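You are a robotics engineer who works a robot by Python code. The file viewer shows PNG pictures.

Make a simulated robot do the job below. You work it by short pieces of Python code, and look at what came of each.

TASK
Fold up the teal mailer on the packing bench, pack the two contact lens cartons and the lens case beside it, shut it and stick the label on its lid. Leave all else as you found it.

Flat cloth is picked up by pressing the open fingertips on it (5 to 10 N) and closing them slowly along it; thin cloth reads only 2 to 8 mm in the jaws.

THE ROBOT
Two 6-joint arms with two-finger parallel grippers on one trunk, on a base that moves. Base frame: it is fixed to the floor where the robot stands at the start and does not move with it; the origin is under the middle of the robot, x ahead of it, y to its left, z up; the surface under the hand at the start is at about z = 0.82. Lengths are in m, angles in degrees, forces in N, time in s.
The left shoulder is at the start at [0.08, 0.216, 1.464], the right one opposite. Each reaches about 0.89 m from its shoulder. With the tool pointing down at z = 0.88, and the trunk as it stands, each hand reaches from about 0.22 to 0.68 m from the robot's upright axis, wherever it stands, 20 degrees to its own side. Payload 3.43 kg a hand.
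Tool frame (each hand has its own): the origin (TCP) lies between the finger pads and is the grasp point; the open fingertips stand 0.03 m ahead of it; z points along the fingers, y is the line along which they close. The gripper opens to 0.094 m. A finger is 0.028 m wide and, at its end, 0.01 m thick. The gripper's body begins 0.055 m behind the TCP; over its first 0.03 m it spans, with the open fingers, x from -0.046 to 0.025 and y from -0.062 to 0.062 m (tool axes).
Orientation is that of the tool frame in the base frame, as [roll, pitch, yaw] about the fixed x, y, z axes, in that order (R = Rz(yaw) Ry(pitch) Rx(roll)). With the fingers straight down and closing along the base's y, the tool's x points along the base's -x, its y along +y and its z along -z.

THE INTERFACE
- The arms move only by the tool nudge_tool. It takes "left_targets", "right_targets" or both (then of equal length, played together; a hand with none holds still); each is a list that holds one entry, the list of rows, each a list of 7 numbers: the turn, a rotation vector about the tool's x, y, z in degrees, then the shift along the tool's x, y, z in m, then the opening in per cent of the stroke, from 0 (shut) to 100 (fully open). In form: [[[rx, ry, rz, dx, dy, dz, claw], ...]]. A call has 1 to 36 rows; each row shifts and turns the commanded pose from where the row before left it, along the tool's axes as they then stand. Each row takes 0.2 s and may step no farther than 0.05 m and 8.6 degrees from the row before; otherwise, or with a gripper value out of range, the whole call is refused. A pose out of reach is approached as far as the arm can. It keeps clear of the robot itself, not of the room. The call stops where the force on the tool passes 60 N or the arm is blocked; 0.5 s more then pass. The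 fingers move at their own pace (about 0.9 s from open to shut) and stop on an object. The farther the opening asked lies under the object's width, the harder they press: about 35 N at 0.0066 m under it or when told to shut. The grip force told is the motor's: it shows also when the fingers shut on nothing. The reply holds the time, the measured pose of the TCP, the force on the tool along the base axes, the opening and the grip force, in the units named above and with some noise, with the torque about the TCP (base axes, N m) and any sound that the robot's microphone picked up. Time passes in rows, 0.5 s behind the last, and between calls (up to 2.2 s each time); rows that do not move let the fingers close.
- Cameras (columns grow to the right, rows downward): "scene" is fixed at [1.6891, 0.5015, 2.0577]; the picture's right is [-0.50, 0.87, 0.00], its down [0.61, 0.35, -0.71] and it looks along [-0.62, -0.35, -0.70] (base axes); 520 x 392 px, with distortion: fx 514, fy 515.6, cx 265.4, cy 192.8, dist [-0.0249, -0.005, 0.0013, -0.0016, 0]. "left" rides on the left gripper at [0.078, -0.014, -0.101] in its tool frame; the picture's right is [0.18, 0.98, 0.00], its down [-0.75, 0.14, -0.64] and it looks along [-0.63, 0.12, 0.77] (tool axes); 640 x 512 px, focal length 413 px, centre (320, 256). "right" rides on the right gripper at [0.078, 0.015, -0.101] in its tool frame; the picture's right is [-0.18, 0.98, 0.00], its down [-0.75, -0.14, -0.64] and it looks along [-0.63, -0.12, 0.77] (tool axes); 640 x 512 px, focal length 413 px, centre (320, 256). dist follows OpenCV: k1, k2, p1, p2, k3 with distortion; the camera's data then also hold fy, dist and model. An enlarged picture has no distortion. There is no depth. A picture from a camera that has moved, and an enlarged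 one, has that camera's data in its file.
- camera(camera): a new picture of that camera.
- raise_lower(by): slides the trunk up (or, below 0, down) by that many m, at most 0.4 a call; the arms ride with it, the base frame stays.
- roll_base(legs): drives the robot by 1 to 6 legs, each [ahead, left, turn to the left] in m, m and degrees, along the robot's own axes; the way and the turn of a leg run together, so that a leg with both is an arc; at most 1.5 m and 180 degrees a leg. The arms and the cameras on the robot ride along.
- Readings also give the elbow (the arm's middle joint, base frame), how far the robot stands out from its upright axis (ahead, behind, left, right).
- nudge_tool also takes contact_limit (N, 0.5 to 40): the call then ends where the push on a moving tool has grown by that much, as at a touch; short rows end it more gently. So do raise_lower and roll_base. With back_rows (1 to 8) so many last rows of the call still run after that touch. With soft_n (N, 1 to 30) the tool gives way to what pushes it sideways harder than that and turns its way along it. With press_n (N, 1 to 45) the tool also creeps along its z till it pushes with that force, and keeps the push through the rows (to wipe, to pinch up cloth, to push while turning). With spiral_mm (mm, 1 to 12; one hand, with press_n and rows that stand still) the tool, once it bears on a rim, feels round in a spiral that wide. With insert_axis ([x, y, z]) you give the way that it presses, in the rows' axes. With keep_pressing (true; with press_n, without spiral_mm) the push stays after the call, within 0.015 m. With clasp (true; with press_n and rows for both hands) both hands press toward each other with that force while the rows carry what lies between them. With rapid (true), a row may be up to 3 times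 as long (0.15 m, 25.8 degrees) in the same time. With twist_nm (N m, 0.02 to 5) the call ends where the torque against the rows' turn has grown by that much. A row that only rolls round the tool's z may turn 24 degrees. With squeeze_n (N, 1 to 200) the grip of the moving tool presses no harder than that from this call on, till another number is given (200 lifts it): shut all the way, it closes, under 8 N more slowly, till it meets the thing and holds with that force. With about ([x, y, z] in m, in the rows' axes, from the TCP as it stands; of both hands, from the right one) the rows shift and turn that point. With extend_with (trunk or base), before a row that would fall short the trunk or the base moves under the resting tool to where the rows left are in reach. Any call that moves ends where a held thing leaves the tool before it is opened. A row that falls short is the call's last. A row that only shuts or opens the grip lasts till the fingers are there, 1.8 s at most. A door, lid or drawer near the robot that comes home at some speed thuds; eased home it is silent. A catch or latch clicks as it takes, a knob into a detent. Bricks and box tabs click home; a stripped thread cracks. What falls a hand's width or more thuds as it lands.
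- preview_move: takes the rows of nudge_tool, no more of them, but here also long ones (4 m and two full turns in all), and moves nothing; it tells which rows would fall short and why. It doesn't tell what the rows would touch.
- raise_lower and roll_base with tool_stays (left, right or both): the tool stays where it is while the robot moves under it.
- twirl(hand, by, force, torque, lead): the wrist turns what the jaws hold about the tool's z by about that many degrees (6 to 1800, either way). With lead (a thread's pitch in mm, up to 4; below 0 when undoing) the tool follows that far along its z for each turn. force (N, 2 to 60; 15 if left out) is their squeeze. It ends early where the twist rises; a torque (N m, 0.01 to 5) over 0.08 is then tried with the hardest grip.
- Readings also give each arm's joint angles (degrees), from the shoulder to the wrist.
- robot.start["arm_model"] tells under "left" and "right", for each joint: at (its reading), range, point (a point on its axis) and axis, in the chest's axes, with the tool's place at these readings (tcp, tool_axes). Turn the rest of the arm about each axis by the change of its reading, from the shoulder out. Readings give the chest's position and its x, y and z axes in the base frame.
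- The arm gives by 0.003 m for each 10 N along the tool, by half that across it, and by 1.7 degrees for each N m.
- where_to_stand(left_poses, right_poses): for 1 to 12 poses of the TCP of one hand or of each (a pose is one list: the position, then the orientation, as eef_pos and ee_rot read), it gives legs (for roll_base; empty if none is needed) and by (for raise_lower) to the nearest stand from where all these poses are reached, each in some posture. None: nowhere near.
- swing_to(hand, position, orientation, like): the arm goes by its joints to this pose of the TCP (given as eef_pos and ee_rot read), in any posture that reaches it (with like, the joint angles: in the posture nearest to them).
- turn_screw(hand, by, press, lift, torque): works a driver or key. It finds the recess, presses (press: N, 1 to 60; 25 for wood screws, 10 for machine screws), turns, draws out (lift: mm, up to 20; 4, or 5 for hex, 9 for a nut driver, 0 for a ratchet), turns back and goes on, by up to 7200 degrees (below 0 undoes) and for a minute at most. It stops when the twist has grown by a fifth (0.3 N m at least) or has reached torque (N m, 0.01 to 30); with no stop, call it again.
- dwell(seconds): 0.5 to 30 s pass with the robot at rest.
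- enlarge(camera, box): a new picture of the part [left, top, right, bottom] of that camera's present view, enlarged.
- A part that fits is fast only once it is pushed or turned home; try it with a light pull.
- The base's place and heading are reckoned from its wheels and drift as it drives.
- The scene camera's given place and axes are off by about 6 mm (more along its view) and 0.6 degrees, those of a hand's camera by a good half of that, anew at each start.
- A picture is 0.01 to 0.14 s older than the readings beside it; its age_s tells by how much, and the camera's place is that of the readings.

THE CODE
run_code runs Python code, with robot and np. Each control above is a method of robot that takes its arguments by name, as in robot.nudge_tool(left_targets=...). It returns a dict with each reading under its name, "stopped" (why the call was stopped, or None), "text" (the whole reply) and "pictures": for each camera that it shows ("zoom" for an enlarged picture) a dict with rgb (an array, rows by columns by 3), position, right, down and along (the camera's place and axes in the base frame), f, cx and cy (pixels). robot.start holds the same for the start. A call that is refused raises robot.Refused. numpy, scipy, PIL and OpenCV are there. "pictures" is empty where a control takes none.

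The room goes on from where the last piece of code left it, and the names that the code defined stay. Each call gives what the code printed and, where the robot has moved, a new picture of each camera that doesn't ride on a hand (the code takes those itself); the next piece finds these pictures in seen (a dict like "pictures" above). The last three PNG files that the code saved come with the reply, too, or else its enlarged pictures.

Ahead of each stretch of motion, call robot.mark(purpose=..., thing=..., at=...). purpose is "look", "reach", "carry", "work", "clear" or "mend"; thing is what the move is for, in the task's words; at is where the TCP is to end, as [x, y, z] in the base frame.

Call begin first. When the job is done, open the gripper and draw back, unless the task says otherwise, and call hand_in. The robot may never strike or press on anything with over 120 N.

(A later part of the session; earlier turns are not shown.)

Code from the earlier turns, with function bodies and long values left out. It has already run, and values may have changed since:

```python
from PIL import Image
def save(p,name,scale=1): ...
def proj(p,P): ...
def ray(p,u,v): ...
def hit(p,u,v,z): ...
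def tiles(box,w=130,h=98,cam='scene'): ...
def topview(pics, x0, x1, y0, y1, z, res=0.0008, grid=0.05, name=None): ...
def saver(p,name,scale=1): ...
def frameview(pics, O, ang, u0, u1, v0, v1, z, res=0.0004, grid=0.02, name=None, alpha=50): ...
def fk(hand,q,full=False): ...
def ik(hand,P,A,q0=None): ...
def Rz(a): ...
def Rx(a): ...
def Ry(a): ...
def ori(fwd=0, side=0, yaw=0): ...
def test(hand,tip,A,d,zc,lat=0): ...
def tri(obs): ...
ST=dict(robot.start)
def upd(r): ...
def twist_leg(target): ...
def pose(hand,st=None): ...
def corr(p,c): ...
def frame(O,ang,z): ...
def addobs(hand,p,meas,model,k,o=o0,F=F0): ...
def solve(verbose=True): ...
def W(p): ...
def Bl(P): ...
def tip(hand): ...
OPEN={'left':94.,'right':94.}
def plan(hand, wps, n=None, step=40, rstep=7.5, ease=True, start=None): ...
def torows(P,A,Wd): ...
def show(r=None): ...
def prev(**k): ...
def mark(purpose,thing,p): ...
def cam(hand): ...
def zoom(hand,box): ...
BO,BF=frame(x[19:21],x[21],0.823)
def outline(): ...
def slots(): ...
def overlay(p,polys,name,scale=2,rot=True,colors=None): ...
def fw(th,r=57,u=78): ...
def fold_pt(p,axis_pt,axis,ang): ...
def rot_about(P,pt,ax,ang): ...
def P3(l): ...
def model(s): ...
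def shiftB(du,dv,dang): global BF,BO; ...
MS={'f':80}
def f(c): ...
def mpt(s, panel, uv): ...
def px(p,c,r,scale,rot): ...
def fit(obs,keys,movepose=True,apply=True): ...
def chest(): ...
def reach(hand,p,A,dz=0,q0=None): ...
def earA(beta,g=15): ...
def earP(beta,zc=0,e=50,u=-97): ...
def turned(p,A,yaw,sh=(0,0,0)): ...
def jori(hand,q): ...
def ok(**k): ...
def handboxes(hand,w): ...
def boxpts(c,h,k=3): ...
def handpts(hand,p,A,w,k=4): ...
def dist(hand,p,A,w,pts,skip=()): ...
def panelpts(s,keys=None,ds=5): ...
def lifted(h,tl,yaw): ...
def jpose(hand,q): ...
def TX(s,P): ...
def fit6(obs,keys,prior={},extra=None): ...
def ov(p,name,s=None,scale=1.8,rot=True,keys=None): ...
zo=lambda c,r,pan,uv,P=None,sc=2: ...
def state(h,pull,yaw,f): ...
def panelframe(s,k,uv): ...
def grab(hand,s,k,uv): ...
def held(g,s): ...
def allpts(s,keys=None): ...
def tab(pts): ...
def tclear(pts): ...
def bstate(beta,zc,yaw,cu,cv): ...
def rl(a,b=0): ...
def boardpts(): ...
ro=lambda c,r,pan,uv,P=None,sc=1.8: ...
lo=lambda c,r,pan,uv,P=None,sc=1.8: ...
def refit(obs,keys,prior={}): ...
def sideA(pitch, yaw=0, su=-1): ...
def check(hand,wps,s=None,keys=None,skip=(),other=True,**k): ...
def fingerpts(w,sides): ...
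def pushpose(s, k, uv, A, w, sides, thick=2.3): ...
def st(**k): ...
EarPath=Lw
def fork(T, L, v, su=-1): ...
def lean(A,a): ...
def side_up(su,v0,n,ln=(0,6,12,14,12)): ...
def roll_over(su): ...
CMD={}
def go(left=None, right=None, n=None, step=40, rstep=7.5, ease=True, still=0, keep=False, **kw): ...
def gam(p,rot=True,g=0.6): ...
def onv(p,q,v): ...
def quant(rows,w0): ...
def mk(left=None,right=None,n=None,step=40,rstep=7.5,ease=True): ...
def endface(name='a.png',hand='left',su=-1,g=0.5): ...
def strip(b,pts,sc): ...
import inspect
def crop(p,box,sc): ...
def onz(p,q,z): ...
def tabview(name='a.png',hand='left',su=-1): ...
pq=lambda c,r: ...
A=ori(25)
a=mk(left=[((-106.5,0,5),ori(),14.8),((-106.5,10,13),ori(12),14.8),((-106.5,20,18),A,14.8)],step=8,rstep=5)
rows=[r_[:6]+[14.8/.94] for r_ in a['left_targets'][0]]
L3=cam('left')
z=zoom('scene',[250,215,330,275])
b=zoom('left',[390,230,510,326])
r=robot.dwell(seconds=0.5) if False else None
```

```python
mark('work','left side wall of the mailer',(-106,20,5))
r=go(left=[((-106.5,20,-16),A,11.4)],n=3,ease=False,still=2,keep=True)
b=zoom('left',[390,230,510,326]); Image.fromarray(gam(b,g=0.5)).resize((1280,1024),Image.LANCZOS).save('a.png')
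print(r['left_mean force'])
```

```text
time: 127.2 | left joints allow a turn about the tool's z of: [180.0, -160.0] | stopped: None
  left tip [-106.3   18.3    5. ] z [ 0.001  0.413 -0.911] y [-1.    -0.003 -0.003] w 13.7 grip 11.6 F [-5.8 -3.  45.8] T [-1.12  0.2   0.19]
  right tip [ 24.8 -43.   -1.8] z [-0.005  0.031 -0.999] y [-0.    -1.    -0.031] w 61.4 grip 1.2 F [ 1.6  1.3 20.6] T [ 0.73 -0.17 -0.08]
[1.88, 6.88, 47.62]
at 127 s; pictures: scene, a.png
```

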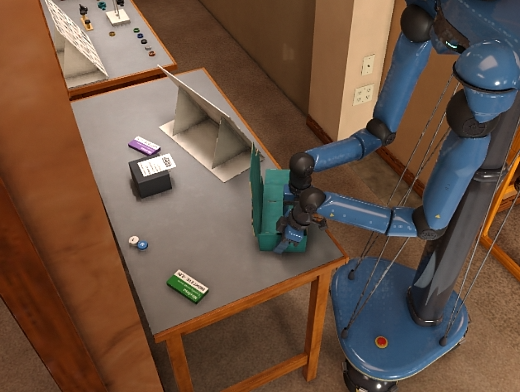

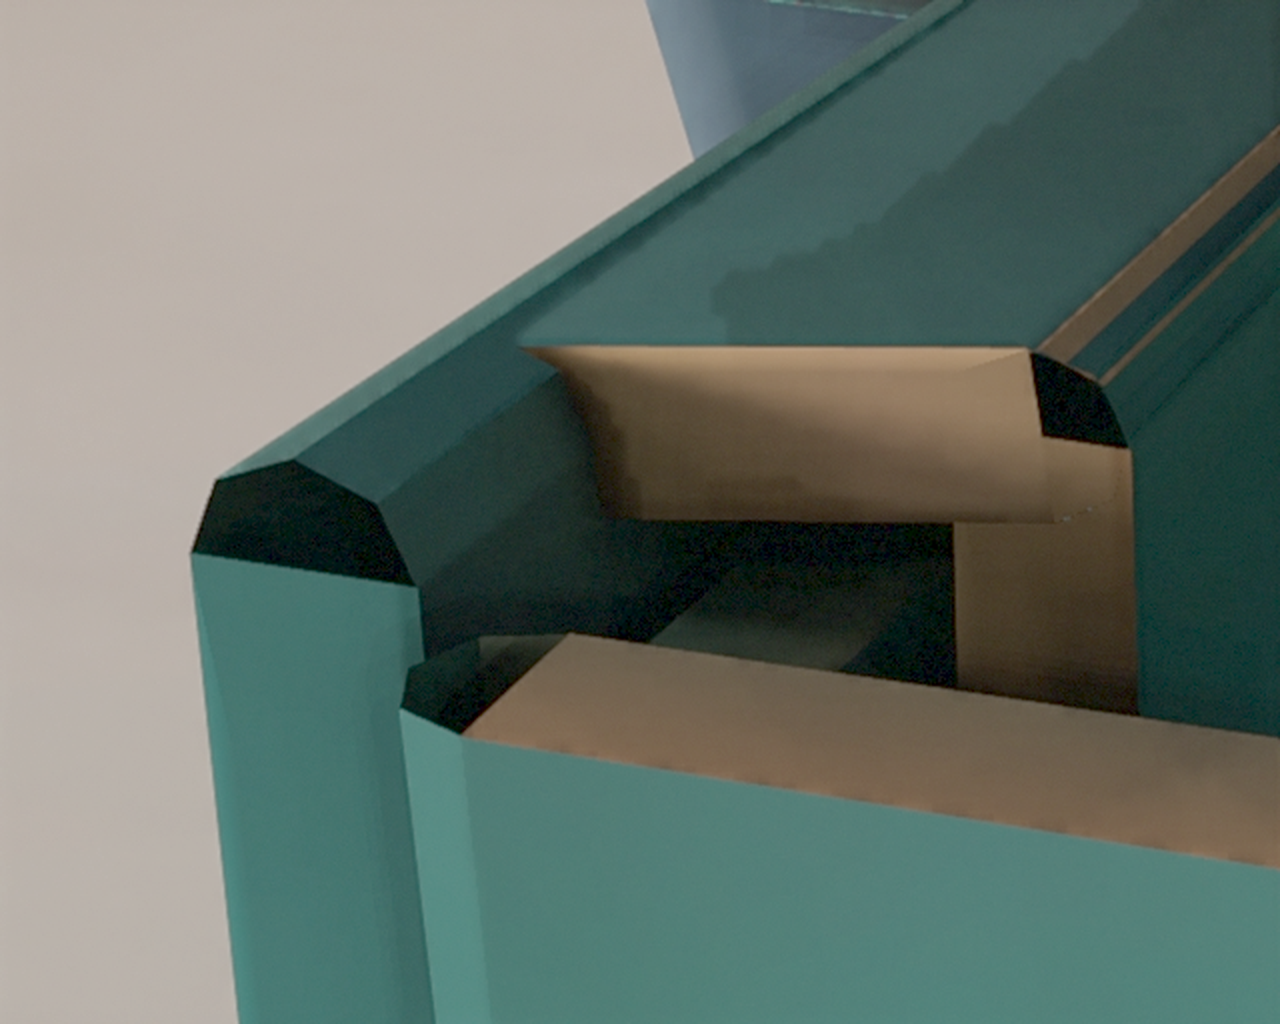

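```python
A=ori(30)
r=go(left=[((-106.5,25.6,-9.5),A,11.4)],n=4,ease=False,still=2,keep=True)
b=zoom('left',[390,260,510,356]); Image.fromarray(gam(b,g=0.5)).resize((1280,1024),Image.LANCZOS).save('a.png')
print(r['left_mean force'])
```

```text
time: 128.6 | left joints allow a turn about the tool's z of: [180.0, -160.0] | stopped: None
  left tip [-106.    21.3    6.6] z [-0.002  0.452 -0.892] y [-1.    -0.002  0.002] w 13.8 grip 11.3 F [-3.9 -5.  40.5] T [-2.34  0.15  0.  ]
  right tip [ 24.8 -42.9  -1.8] z [-0.005  0.031 -0.999] y [-0.    -1.    -0.031] w 61.5 grip 0.6 F [ 1.   0.2 20.5] T [ 0.69 -0.13 -0.08]
[1.2, 5.18, 41.17]
at 129 s; pictures: scene, a.png
```

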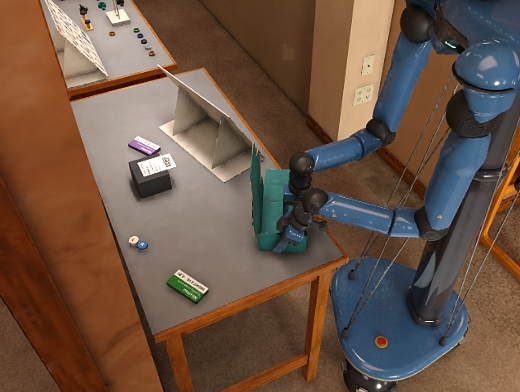

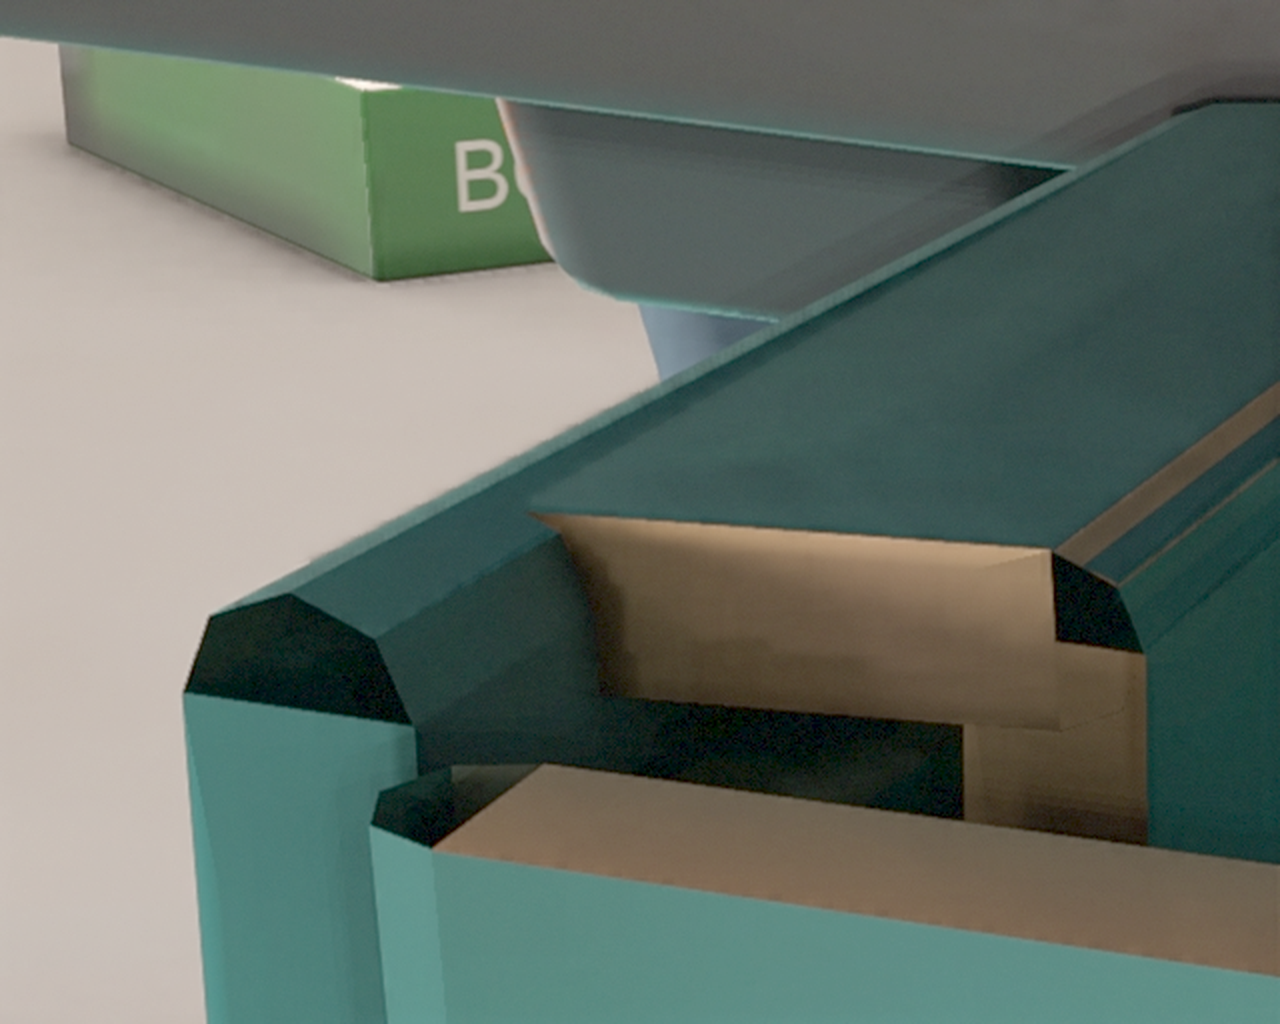

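```python
mark('clear','left side wall of the mailer',(-103,0,40))
r=go(left=[((-106.5,25.6,-9.5),A,26)],n=2,ease=False,keep=True)
b=zoom('left',[390,260,510,356]); Image.fromarray(gam(b,g=0.5)).resize((1280,1024),Image.LANCZOS).save('b.png')
r=go(left=[((-106,23,18),ori(28),26),((-105,2,32),ori(4),26)],step=20)
b=tabview('a.png'); L3=cam('left'); Image.fromarray(gam(L3,g=0.7)).resize((1152,922),Image.LANCZOS).save('c.png')
```

```text
time: 129.9 | left joints allow a turn about the tool's z of: [180.0, -160.0] | stopped: None
  left tip [-105.4   22.6    8.2] z [ 0.011  0.47  -0.883] y [-1.    -0.    -0.012] w 25.8 grip 0.1 F [-3.  -2.8 42.2] T [-1.9  -0.09 -0.03]
  right tip [ 24.9 -42.8  -1.8] z [-0.005  0.031 -0.999] y [-0.    -1.    -0.031] w 61.5 grip 0.5 F [-0.4  0.2 19.7] T [ 0.7  -0.1  -0.13]
time: 131.5 | left joints allow a turn about the tool's z of: [180.0, -40.0] | stopped: None
  left tip [-1.068e+02  1.000e-01  3.100e+01] z [ 0.005  0.068 -0.998] y [-1.     0.002 -0.005] w 25.8 grip 0.1 F [ 0.2 -0.8 -0.2] T [ 0.04 -0.01 -0.02]
  right tip [ 24.8 -42.6  -1.5] z [-0.003  0.023 -1.   ] y [-0.    -1.    -0.023] w 61.0 grip 0.0 F [ 2.7 -4.8 20.8] T [ 0.66 -0.1  -0.08]
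at 132 s; pictures: scene, b.png, a.png, c.png
```

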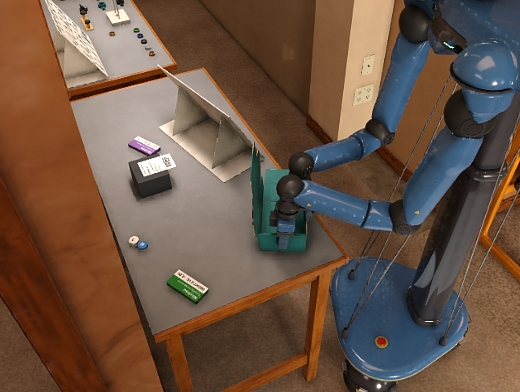

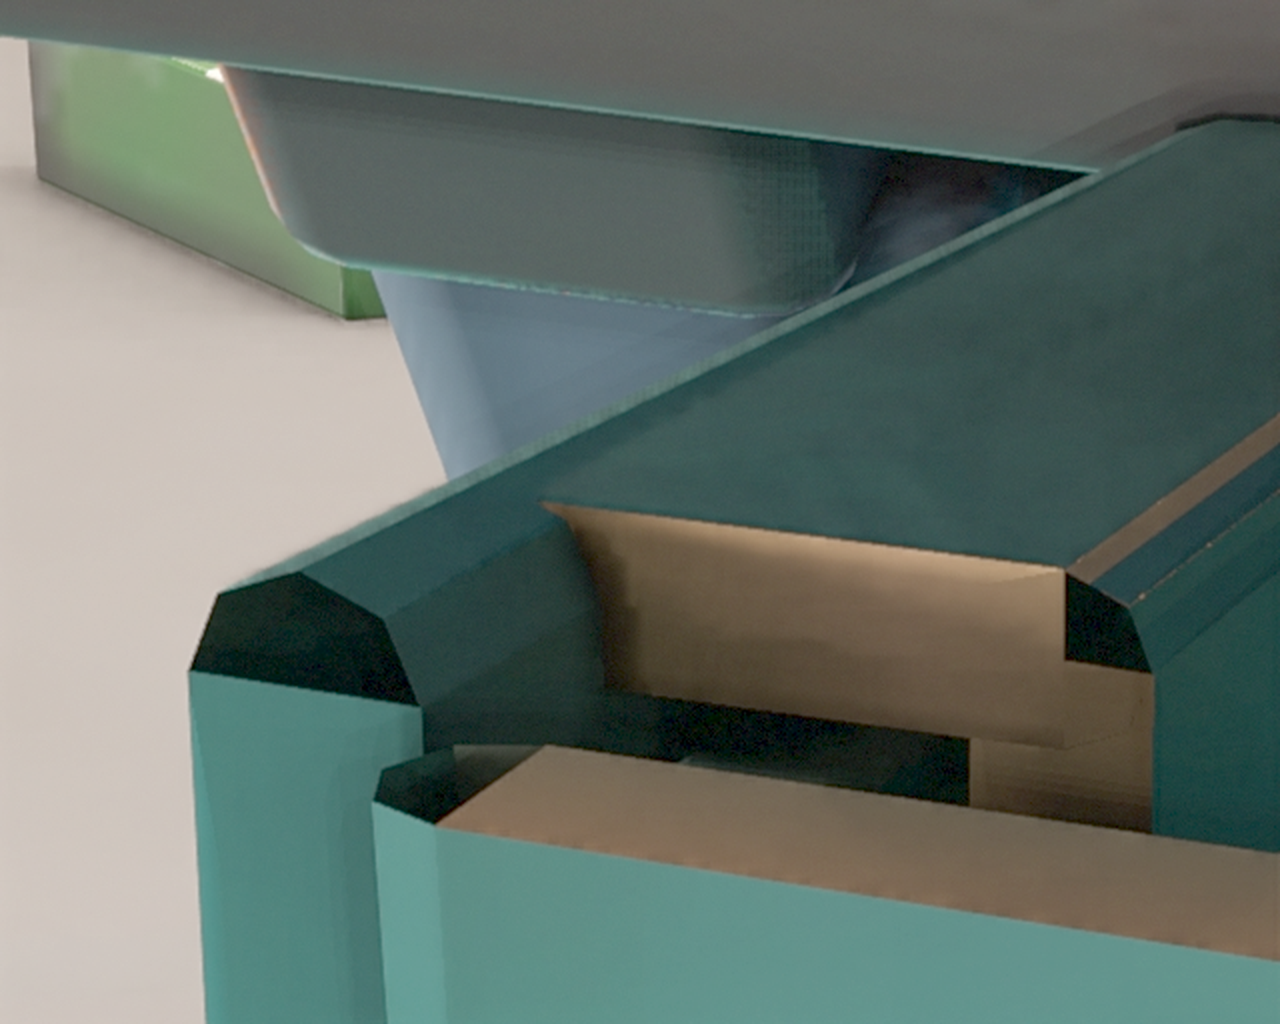

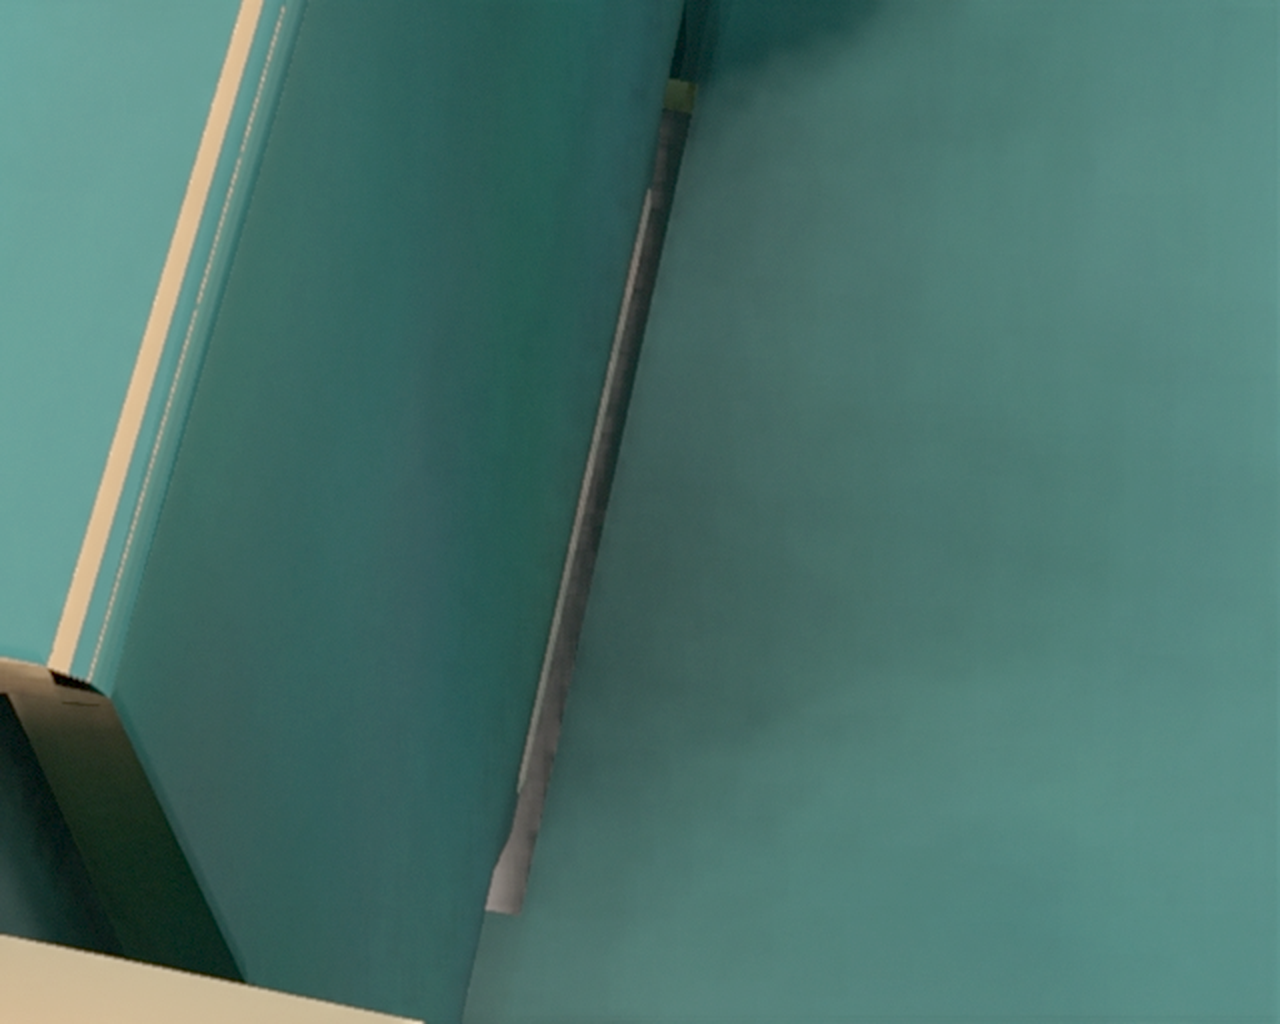

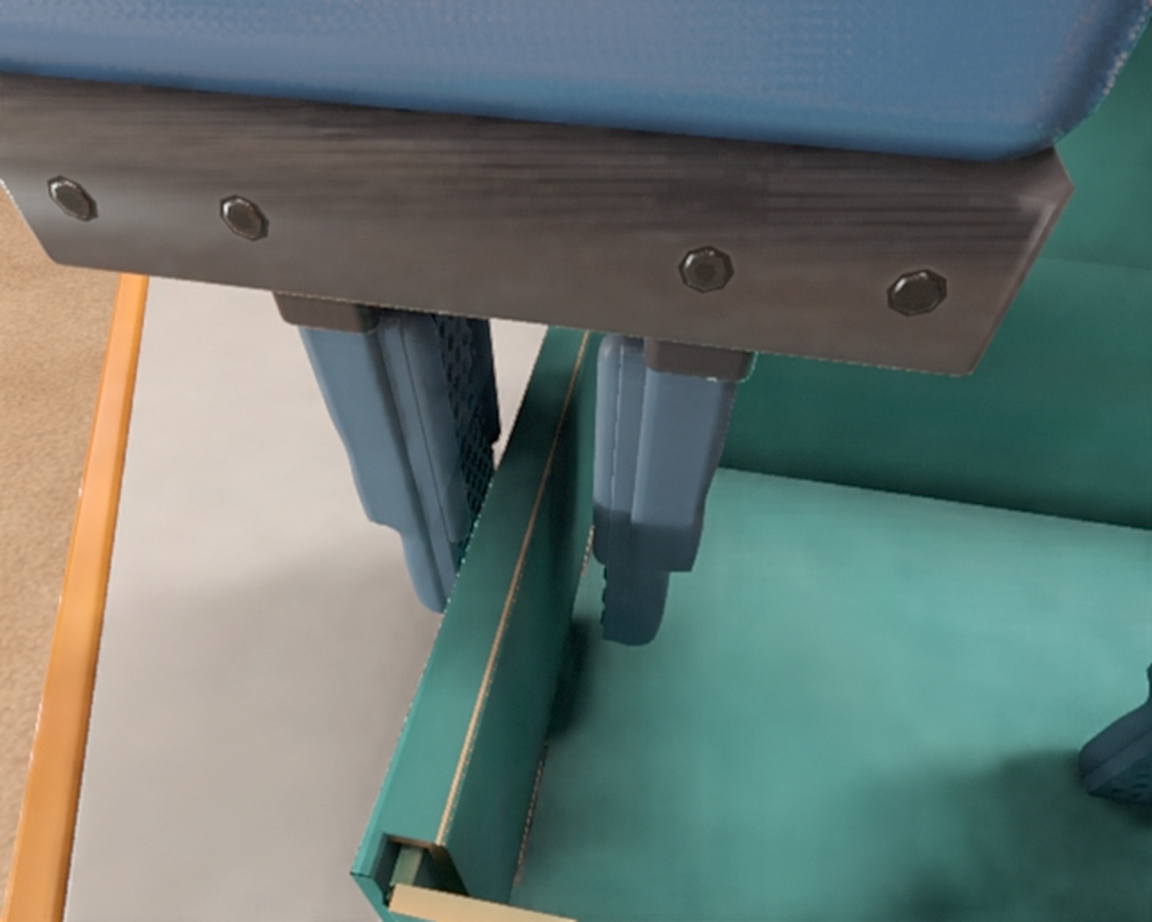

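```python
print([k for k in ST if not k.startswith(('left','right'))])
print({k:ST[k] for k in ST if 'sound' in k or 'hear' in k})
MS.update(tl=85,il=95)
z=zoom('scene',[200,120,350,280]); ov(z,'a.png',scale=1.8,rot=False)
bp=boardpts(); print(bp.min(0),bp.max(0))
for P in[(0.45,-0.208,0.8205),(0.592,-0.257,1.084),(0.456,-0.65,1.084),(0.628,-0.269,.8205),(0.492,-0.665,.8205)]: print(np.round(Bl(P)))
print(BO,BF)
```

```text
['stopped', 'text', 'time', 'trunk travel left (down, up)', 'robot x, y, heading', 'stands out', 'chest position', 'chest axes', 'pictures', 'arm_model', 'cut short', 'taken', 'stopped in row 16 (left hand)']
{}
[219.80637963  73.13064108  -3.        ] [627.89710209 466.10594358 261.        ]
[327.  71.  -2.]
[224. 181. 261.]
[528. 465. 261.]
[198. 208.  -2.]
[504. 495.  -2.]
[0.7054836  0.00788961 0.823     ] [[-0.88362238  0.46820027  0.        ]
 [-0.46820027 -0.88362238  0.        ]
 [ 0.          0.          1.        ]]
at 132 s; pictures: a.png
```

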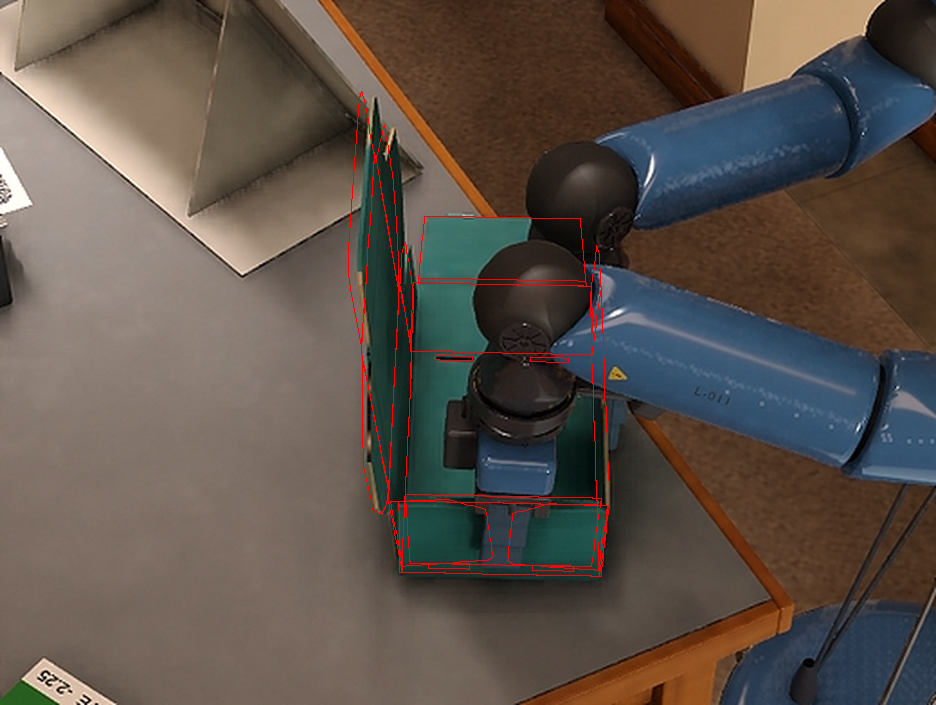

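```python
import linecache
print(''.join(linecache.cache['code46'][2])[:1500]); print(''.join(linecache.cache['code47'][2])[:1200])
for w in EarPath: print(np.round(w[0],1),np.round(w[1][:,2],2),w[2])
Z=zoom('scene',[235,150,335,270]); ov(Z,'a.png',scale=2,rot=False); print(Z['rgb'].shape)
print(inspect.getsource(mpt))
```

```text
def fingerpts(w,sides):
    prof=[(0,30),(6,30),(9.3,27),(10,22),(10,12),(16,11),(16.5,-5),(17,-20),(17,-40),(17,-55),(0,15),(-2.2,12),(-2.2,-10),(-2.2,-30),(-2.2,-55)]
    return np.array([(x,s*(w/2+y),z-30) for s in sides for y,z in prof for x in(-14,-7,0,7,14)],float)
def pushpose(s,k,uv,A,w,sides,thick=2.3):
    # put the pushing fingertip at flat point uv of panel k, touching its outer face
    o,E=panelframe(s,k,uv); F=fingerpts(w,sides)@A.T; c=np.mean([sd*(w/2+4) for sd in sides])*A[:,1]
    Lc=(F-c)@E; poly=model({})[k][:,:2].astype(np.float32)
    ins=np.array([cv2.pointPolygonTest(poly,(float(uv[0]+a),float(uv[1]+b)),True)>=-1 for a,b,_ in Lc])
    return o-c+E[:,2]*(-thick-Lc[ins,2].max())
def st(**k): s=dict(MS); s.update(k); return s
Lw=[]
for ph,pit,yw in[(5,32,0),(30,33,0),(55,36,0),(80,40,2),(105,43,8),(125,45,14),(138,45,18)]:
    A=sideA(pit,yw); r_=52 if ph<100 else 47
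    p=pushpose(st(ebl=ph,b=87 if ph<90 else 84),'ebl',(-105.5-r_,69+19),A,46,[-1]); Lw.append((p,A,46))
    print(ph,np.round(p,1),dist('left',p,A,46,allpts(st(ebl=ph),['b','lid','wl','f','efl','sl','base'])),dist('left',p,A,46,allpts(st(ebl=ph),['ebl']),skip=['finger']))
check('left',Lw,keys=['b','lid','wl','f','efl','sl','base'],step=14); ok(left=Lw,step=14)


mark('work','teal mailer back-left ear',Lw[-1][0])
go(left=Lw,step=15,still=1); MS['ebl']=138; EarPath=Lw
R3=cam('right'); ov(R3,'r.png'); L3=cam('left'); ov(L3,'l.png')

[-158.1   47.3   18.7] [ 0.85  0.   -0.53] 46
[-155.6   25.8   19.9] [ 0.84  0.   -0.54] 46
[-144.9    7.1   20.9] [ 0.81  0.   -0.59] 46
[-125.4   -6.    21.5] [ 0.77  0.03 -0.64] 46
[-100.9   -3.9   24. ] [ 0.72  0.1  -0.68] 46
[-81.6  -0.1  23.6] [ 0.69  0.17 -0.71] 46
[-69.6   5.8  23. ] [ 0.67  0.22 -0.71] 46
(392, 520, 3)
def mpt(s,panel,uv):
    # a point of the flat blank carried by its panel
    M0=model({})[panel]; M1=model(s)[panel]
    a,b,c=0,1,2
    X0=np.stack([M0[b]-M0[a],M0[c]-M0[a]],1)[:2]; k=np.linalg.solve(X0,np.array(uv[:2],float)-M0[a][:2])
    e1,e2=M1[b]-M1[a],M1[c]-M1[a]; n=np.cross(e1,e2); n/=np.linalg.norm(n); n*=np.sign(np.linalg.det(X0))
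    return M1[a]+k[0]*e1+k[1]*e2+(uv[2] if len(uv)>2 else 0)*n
at 132 s; pictures: a.png
```

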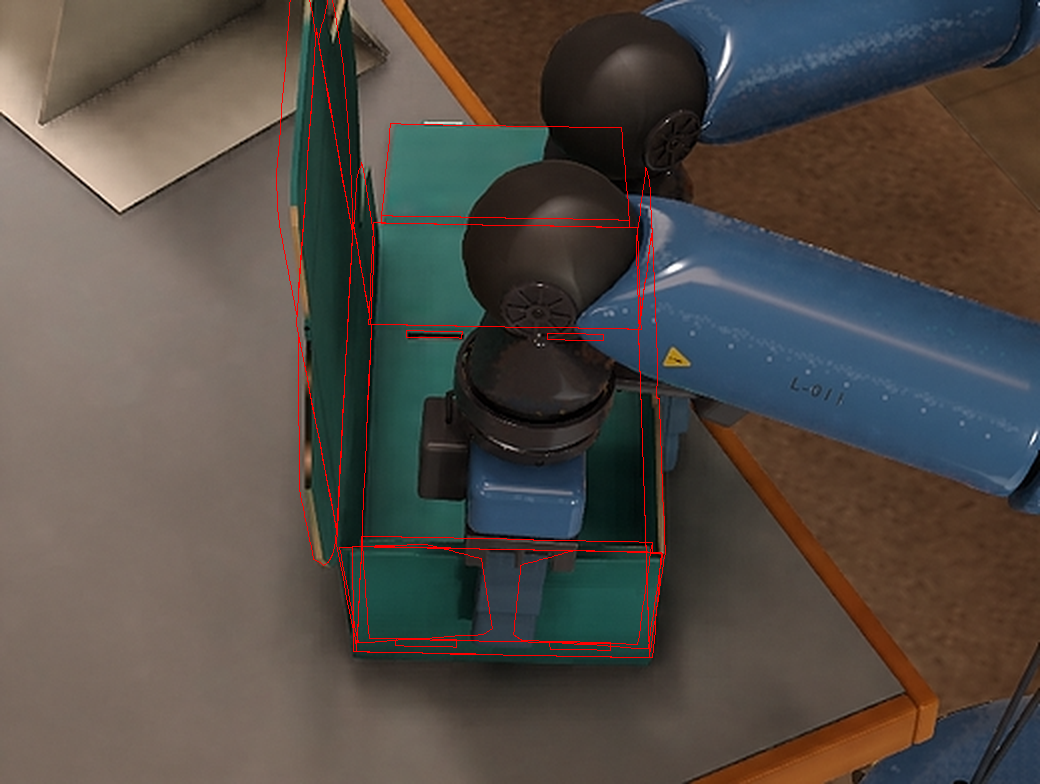

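```python
MS.update(b=84.3,f=87)
def underA(pit,yw=0): return sideA(pit,yw,1)@Rz(180)   # camera below the hand; y = -v
print(np.round(underA(90),2),np.round(ori(0,0,90),2))
Fw=[]
for ph,pit,yw,w in[(0,52,0,46),(30,48,0,40),(55,46,0,30),(80,45,0,18),(105,45,0,6),(125,45,3,0),(138,45,7,0)]:
    A=underA(pit,yw); r_=52 if ph<100 else 46
    p=pushpose(st(efr=ph,f=88),'efr',(105.5+r_,-69-19),A,w,[1]); Fw.append((p,A,w))
    print(ph,np.round(p,1),dist('right',p,A,w,allpts(st(efr=ph),['b','lid','wr','f','ebr','sr','ir','base'])),dist('right',p,A,w,allpts(st(efr=ph),['efr']),skip=['finger']),reach('right',p,A))
Bw=[]
for ph,pit,yw,w in[(0,45,0,50),(30,45,0,44),(55,45,0,32),(80,45,0,16),(105,45,-3,0),(125,45,-6,0),(138,45,-8,0)]:
    A=underA(pit,yw); r_=52 if ph<100 else 46
    p=pushpose(st(ebr=ph,b=86),'ebr',(105.5+r_,69+19),A,w,[-1]); Bw.append((p,A,w))
    print(ph,np.round(p,1),dist('right',p,A,w,allpts(st(ebr=ph,efr=91),['b','lid','wr','f','efr','sr','ir','base'])),dist('right',p,A,w,allpts(st(ebr=ph),['ebr']),skip=['finger']),dist('right',p,A,w,boardpts()),reach('right',p,A))
```

```text
[[ 1.  0. -0.]
 [ 0. -1.  0.]
 [-0. -0. -1.]] [[ 1. -0.  0.]
 [-0. -1.  0.]
 [ 0.  0. -1.]]
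0 [157.5 -51.9  18.7] (10, 'finger') (47, 'body') [ 12  -6 102  38 -99 -93] e0 elbow [ 259 -369  208] wrist [302 -52 204]
30 [156.2 -29.4  19.6] (10, 'finger') (52, 'body') [ 14  -2  96  42 -99 -94] e0 elbow [ 263 -345  209] wrist [313 -29 194]
55 [146.  -15.6  20.2] (11, 'finger') (59, 'body') [ 13   0  93  44 -98 -94] e0 elbow [ 265 -331  210] wrist [309 -16 189]
80 [127.1  -7.7  20.7] (11, 'finger') (62, 'box') [ 10   1  91  45 -95 -92] e0 elbow [ 264 -325  211] wrist [293  -8 187]
105 [105.5 -15.1  20.7] (11, 'finger') (50, 'body') [  7   0  93  45 -93 -90] e0 elbow [ 261 -334  210] wrist [272 -15 187]
125 [ 88.4 -21.4  20.5] (11, 'finger') (39, 'body') [  4   0  92  45 -93 -90] e0 elbow [ 259 -331  210] wrist [254 -13 187]
138 [ 78.4 -26.5  20.4] (10, 'finger') (34, 'body') [  2   1  91  45 -95 -92] e0 elbow [ 258 -325  211] wrist [243  -6 186]
0 [157.5  51.4  18.3] (8, 'finger') (49, 'body') (7, 'body') [ 13  11  78  45 -96 -97] e0 elbow [ 276 -262  225] wrist [324  51 184]
30 [156.2  28.2  20.1] (10, 'finger') (53, 'body') (27, 'body') [ 14   7  83  45 -97 -96] e0 elbow [ 273 -286  218] wrist [322  28 186]
55 [146.1  15.3  21.4] (12, 'finger') (59, 'body') (42, 'body') [ 12   5  87  45 -97 -94] e0 elbow [ 269 -300  215] wrist [312  15 188]
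80 [127.2   9.5  22.4] (13, 'finger') (63, 'body') (58, 'body') [ 10   4  88  45 -95 -92] e0 elbow [ 265 -308  214] wrist [293   9 188]
105 [105.2  18.9  22.3] (7, 'body') (53, 'body') (68, 'wrist') [  6   4  88  45 -91 -88] e0 elbow [ 261 -308  214] wrist [271  10 188]
125 [88.1 22.2 22. ] (0, 'body') (42, 'body') (77, 'wrist') [  4   3  89  45 -87 -84] e0 elbow [ 259 -314  213] wrist [253   5 188]
138 [78.1 27.5 21.7] (-3, 'body') (36, 'body') (81, 'wrist') [  2   3  89  44 -84 -81] e0 elbow [ 257 -314  213] wrist [243   4 188]
at 132 s; pictures: none, as the robot has not moved
```

```python
Bw=[]
for ph,pit,yw,w,r_ in[(0,46,-14,56,52),(30,45,-12,48,52),(55,45,-12,34,50),(80,45,-14,16,46),(105,45,-18,0,44),(125,45,-21,0,45),(138,45,-23,0,45)]:
    A=underA(pit,yw)
    p=pushpose(st(ebr=ph,b=85),'ebr',(105.5+r_,69+19),A,w,[-1]); Bw.append((p,A,w))
    print(ph,np.round(p,1),dist('right',p,A,w,allpts(st(ebr=ph,efr=91),['b','lid','wr','f','efr','sr','ir','base'])),dist('right',p,A,w,allpts(st(ebr=ph),['ebr']),skip=['finger']),dist('right',p,A,w,boardpts()))
link=[((105,-12,30),underA(45,2),0),((150,0,34),underA(46,-6),20),((192,30,30),underA(47,-16),50),((186,50,24),underA(46,-16),56),(Bw[0][0]+[0,4,0],Bw[0][1],56)]
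def chk(hand,wps,start,w0,s,**k):
    o=OPEN[hand]; OPEN[hand]=w0; check(hand,wps,s,start=start,**k); OPEN[hand]=o
chk('right',link,(Fw[-1][0],Fw[-1][1]),0,st(efr=91,b=84.3),step=20,keys=['b','lid','wr','f','ebr','sr','ir','base'])
chk('right',link,(Fw[-1][0],Fw[-1][1]),0,st(efr=91,b=84.3),step=20,keys=['efr'])
app=[((28,-50,14),ori(0,0,90),61),((90,-54,18),underA(72),58),(Fw[0][0]+[0,-4,0],Fw[0][1],50)]
check('right',app,st(f=84.5),step=25,keys=['b','lid','wr','f','efr','ebr','sr','ir','base'])
```

```text
0 [149.8  52.   17.8] (8, 'finger') (47, 'body') (31, 'body')
30 [149.7  25.9  20.4] (11, 'finger') (51, 'body') (50, 'body')
55 [140.   16.4  21.9] (12, 'finger') (56, 'body') (63, 'body')
80 [123.5  16.2  22.7] (9, 'finger') (61, 'body') (74, 'body')
105 [104.6  21.4  22.9] (10, 'finger') (62, 'box') (86, 'body')
125 [88.  23.4 22.7] (5, 'finger') (53, 'body') (99, 'body')
138 [78.2 28.5 22.3] (6, 'finger') (46, 'body') (105, 'body')
right box [(10, 'finger'), (14, 'finger'), (20, 'finger'), (22, 'finger'), (24, 'finger'), (24, 'finger'), (23, 'finger'), (21, 'finger'), (17, 'finger'), (13, 'finger'), (9, 'finger'), (5, 'finger')]
   board 20 bench 11 other hand (141, 'finger')
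right box [(-8, 'finger'), (-7, 'finger'), (-4, 'finger'), (5, 'finger'), (23, 'finger'), (39, 'finger'), (57, 'finger'), (68, 'finger'), (68, 'finger'), (62, 'finger'), (47, 'finger'), (38, 'finger')]
   board 20 bench 11 other hand (141, 'finger')
right box [(-1, 'finger'), (4, 'finger'), (6, 'finger'), (7, 'finger'), (7, 'finger'), (7, 'finger'), (7, 'finger'), (6, 'finger')]
   board 110 bench 0 other hand (25, 'box')
at 132 s; pictures: none, as the robot has not moved
```

```python
mark('reach','teal mailer left side wall',(-106.3,0,5))
go(left=[((-106.3,0,10),ori(),20),((-106.3,0,5),ori(),8)],step=12,still=1)
p,A=tip('right'); CMD['right']=(p+[0,0,-9],ori(0,0,90))
Rw=app+Fw
if ok(right=Rw,step=20):
    mark('work','teal mailer front-right ear',Fw[-1][0])
    go(right=Rw,step=20,still=1); MS.update(efr=138,f=85)
R3=cam('right'); ov(R3,'r.png'); Z=zoom('scene',[235,150,335,270]); ov(Z,'a.png',scale=2,rot=False)
```

```text
time: 132.6 | left joints allow a turn about the tool's z of: [180.0, -160.0] | stopped: None
  left tip [-105.6    0.9   16.4] z [-0.005  0.014 -1.   ] y [-1.     0.002  0.005] w 13.2 grip 27.2 F [-4.7 -7.1 24.5] T [ 0.19  0.07 -0.07]
  right tip [ 24.8 -42.7  -1.6] z [-0.003  0.024 -1.   ] y [-0.002 -1.    -0.024] w 61.3 grip 0.1 F [ 3.1 -1.3 20.8] T [ 0.65 -0.15 -0.1 ]
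every row is in reach
time: 136.2 | right joints allow a turn about the tool's z of: [260.0, -80.0] | stopped: None
  left tip [-105.3    1.9   16.7] z [-0.005  0.009 -1.   ] y [-1.     0.012  0.005] w 13.4 grip 28.6 F [-3.3 -6.1 25.4] T [ 0.03  0.08 -0.31]
  right tip [ 81.3 -29.   19.7] z [-0.705 -0.084 -0.705] y [ 0.118 -0.993  0.001] w 0.2 grip 27.3 F [ 1.   0.7 -0.5] T [-0.03 -0.05  0.  ]
at 136 s; pictures: scene, r.png, a.png
```

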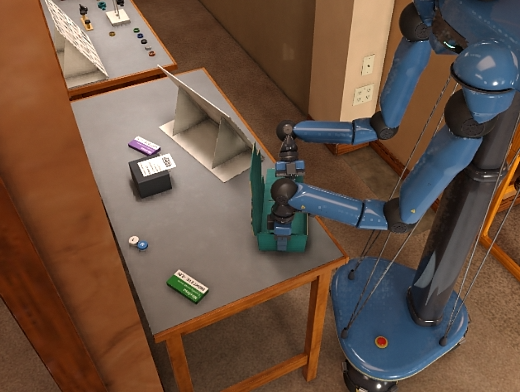

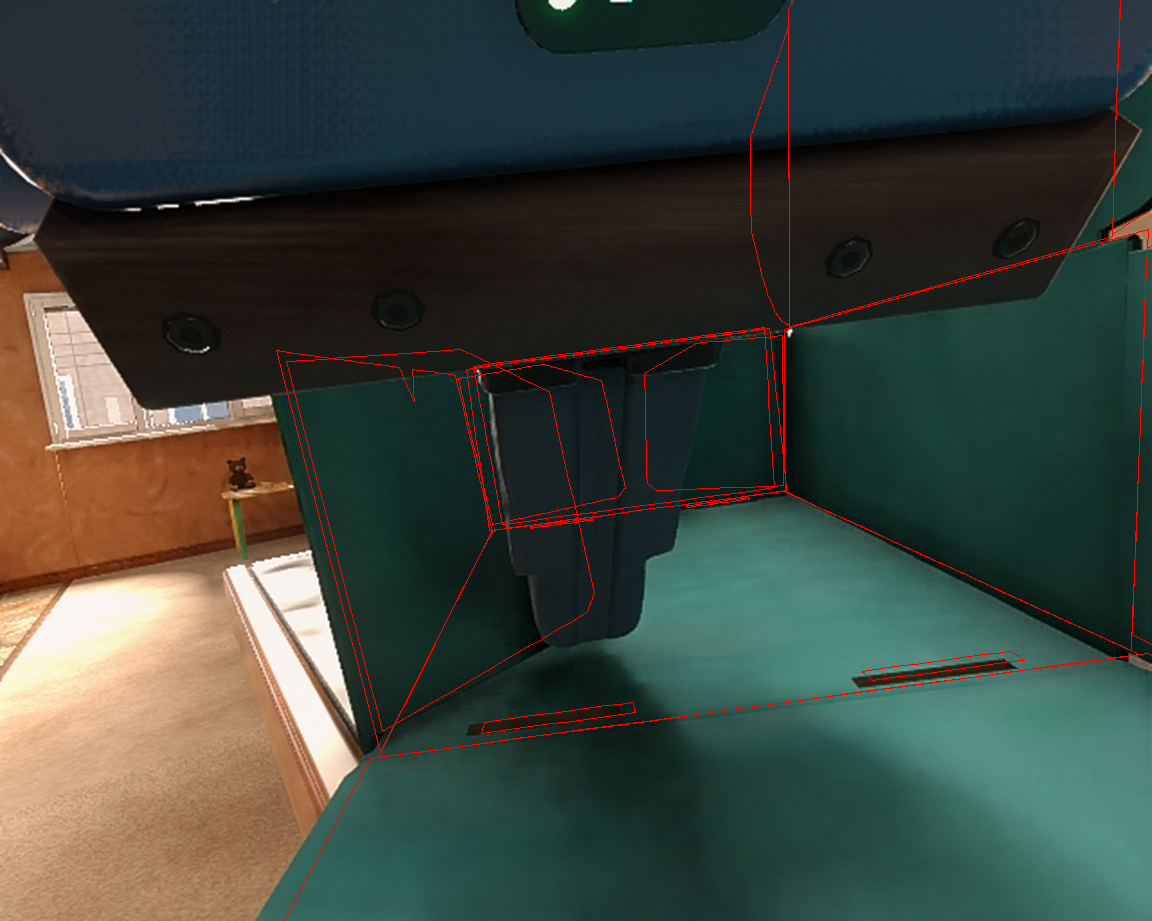

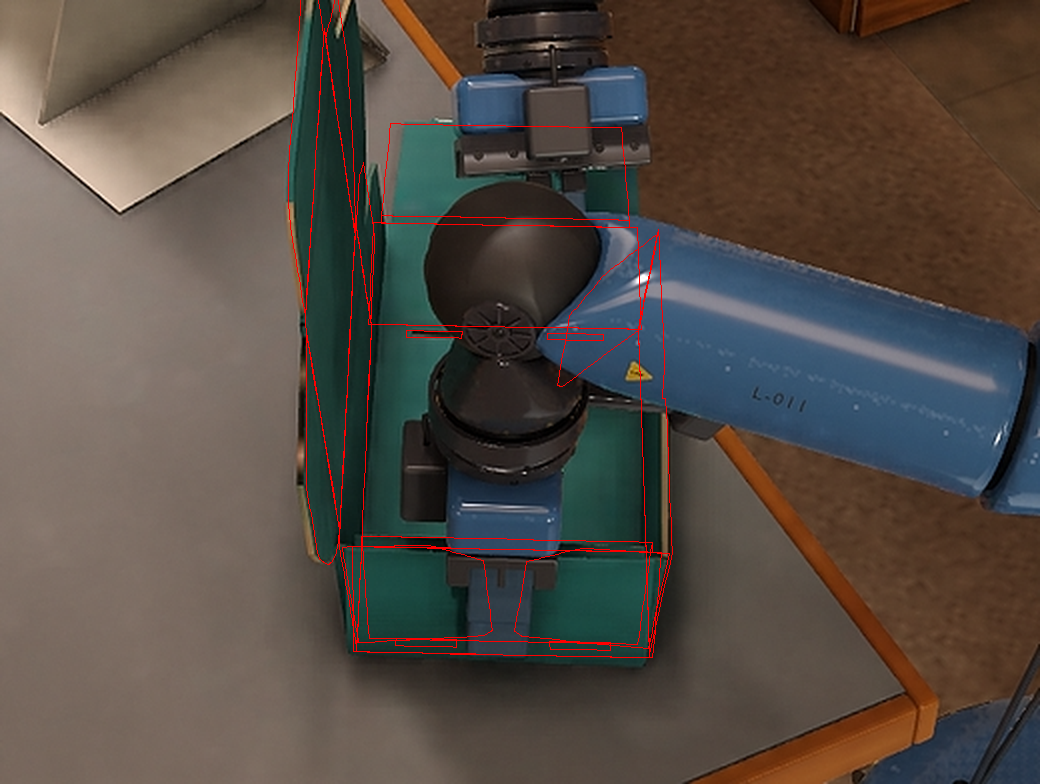

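```python
CMDW={}
def saveCMD():
    for h,(p,A) in CMD.items(): CMDW[h]=(W(p),BF@A)
def loadCMD():
    for h in list(CMD): CMD[h]=(Bl(CMDW[h][0]),BF.T@CMDW[h][1])
CMD['left']=(np.array([-106.3,0,5.]),ori()); saveCMD()
obs=[ro(470,725,'base',(99.7,-50.7)),ro(466,736,'base',(104.3,-50.7)),ro(852,679,'base',(99.7,22.1)),ro(860,688,'base',(104.3,22.1)),ro(1005,660,'base',(99.7,50.7)),
     zo(417,331,'base',(104.3,50.7)),zo(347,657,'base',(-109.5,70.4,-1)),zo(648,665,'base',(-109.5,-70.4,-1))]
refit(obs,[]); loadCMD(); print(CMD['left'][0])
```

```text
{'du': -1.9, 'dv': -0.3, 'yaw': -1.5} res [-0.1  0.7 -0.2  0.7  0.8  0.8  0.6  0.7  1.2  0.8 -2.3 -0.9  0.8 -2.4
 -0.3 -0.4]
moved by [-0.2 -0.3  0. ]
[-106.12123464   -2.39194461    5.        ]
at 136 s; pictures: none, as the robot has not moved
```

```python
MS.update(efr=91)
check('right',link,step=22,keys=['b','lid','wr','f','ebr','sr','ir','base'])
if ok(right=link,step=22):
    mark('reach','teal mailer back-right ear',link[-1][0])
    go(right=link,step=22)
R3=cam('right'); ov(R3,'r.png'); Z=zoom('scene',[235,130,335,250]); ov(Z,'a.png',scale=2,rot=False)
```

```text
right box [(10, 'finger'), (14, 'finger'), (20, 'finger'), (23, 'finger'), (24, 'finger'), (24, 'finger'), (22, 'finger'), (19, 'finger'), (13, 'finger'), (9, 'finger'), (5, 'finger')]
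   board 26 bench 11 other hand (134, 'finger')
every row is in reach
time: 139.3 | right joints allow a turn about the tool's z of: [250.0, -90.0] | stopped: None
  left tip [-105.1   -0.2   16.5] z [-0.005  0.009 -1.   ] y [-1.    -0.015  0.005] w 13.4 grip 28.6 F [-1.5 -5.6 25.1] T [ 0.33  0.09 -0.3 ]
  right tip [148.1  58.6  18.3] z [-0.674  0.17  -0.719] y [-0.242 -0.97  -0.003] w 55.7 grip 0.1 F [ 0.5 -0.9 -0.4] T [-0.05 -0.01 -0.02]
at 139 s; pictures: scene, r.png, a.png
```

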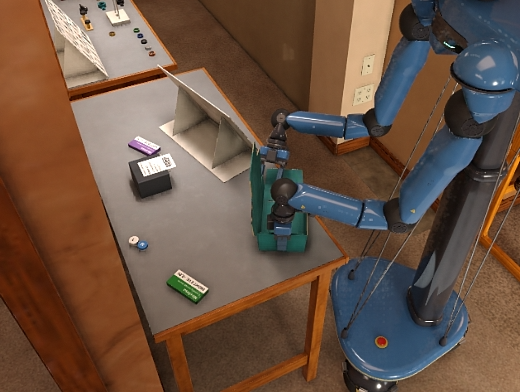

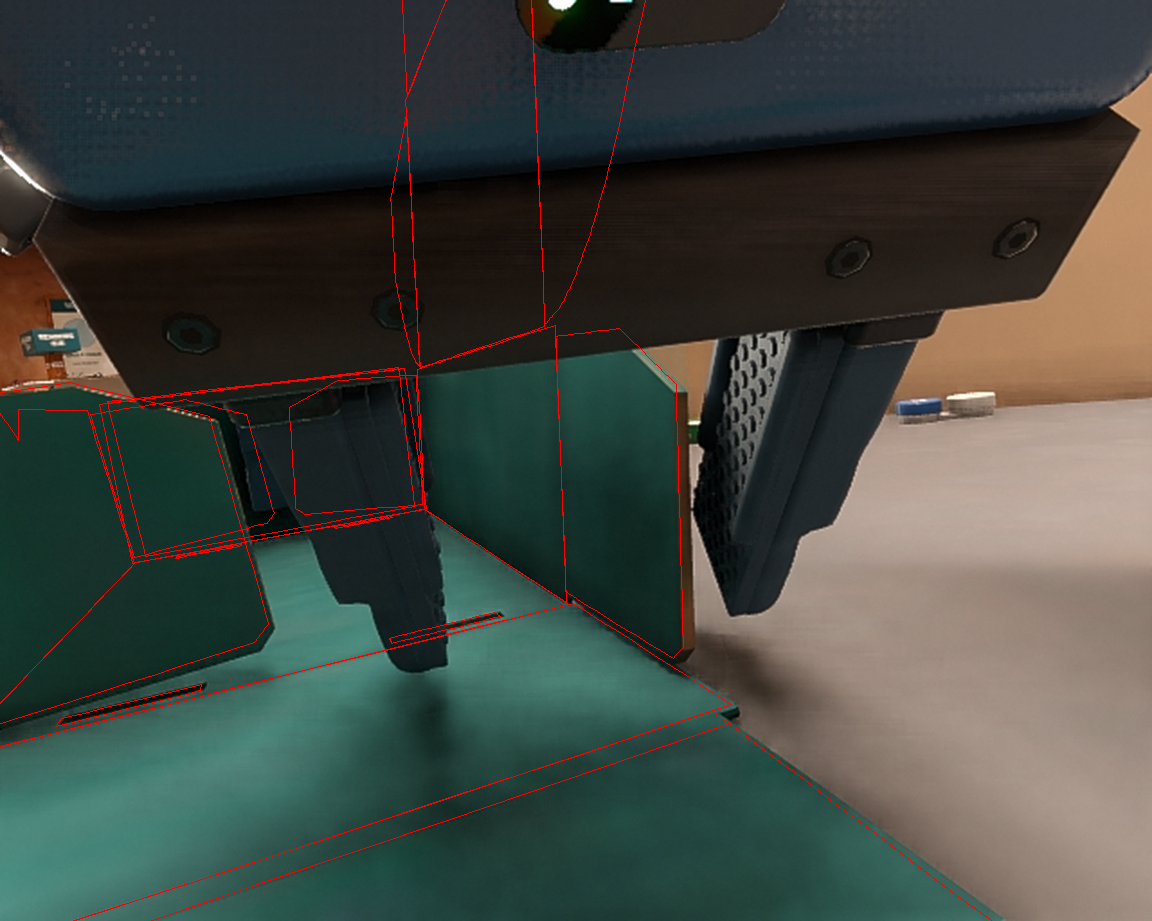

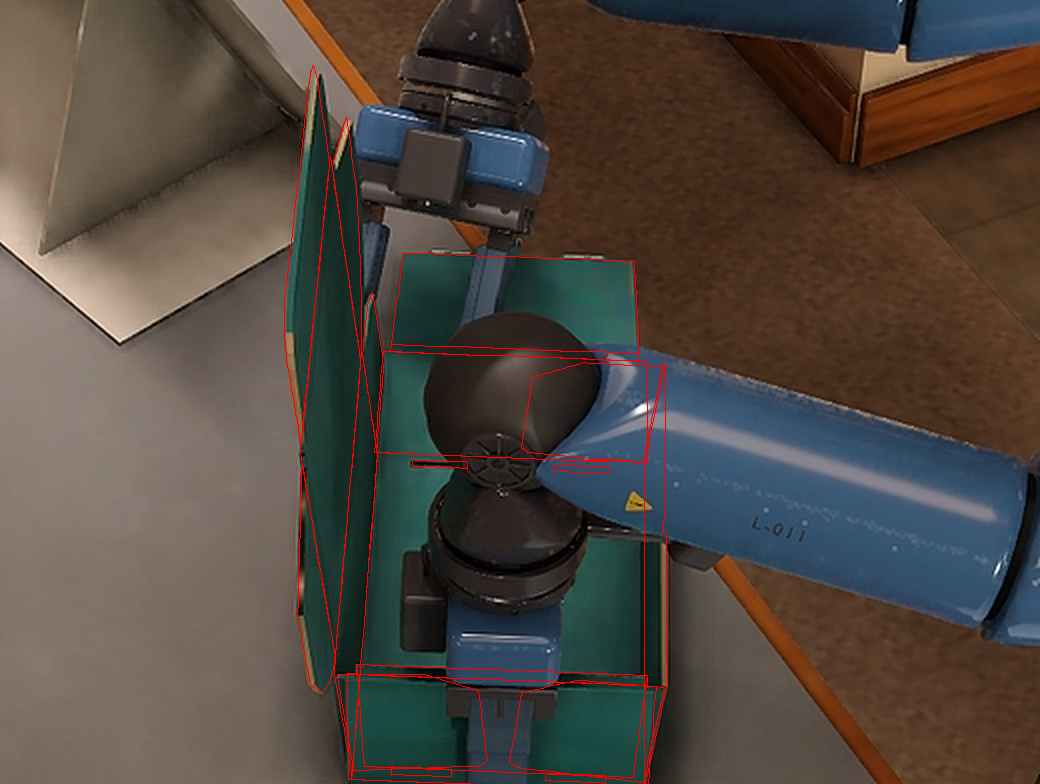

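```python
if ok(right=Bw,step=15):
    mark('work','teal mailer back-right ear',Bw[-1][0])
    go(right=Bw,step=15,still=1); MS.update(ebr=138)
R3=cam('right'); ov(R3,'r.png'); Z=zoom('scene',[235,130,335,250]); ov(Z,'a.png',scale=2,rot=False)
```

```text
every row is in reach
time: 141.6 | right joints allow a turn about the tool's z of: [230.0, -100.0] | stopped: None
  left tip [-105.1    2.4   15.9] z [-0.006  0.009 -1.   ] y [-0.999 -0.036  0.005] w 13.4 grip 28.3 F [-2.1 -2.6 23.2] T [0.34 0.05 0.4 ]
  right tip [78.8 28.1 21.5] z [-0.652  0.271 -0.708] y [-0.384 -0.924  0.   ] w 0.0 grip 27.6 F [ 1.2 -0.8  0.3] T [-0.02 -0.04  0.02]
at 142 s; pictures: scene, r.png, a.png
```

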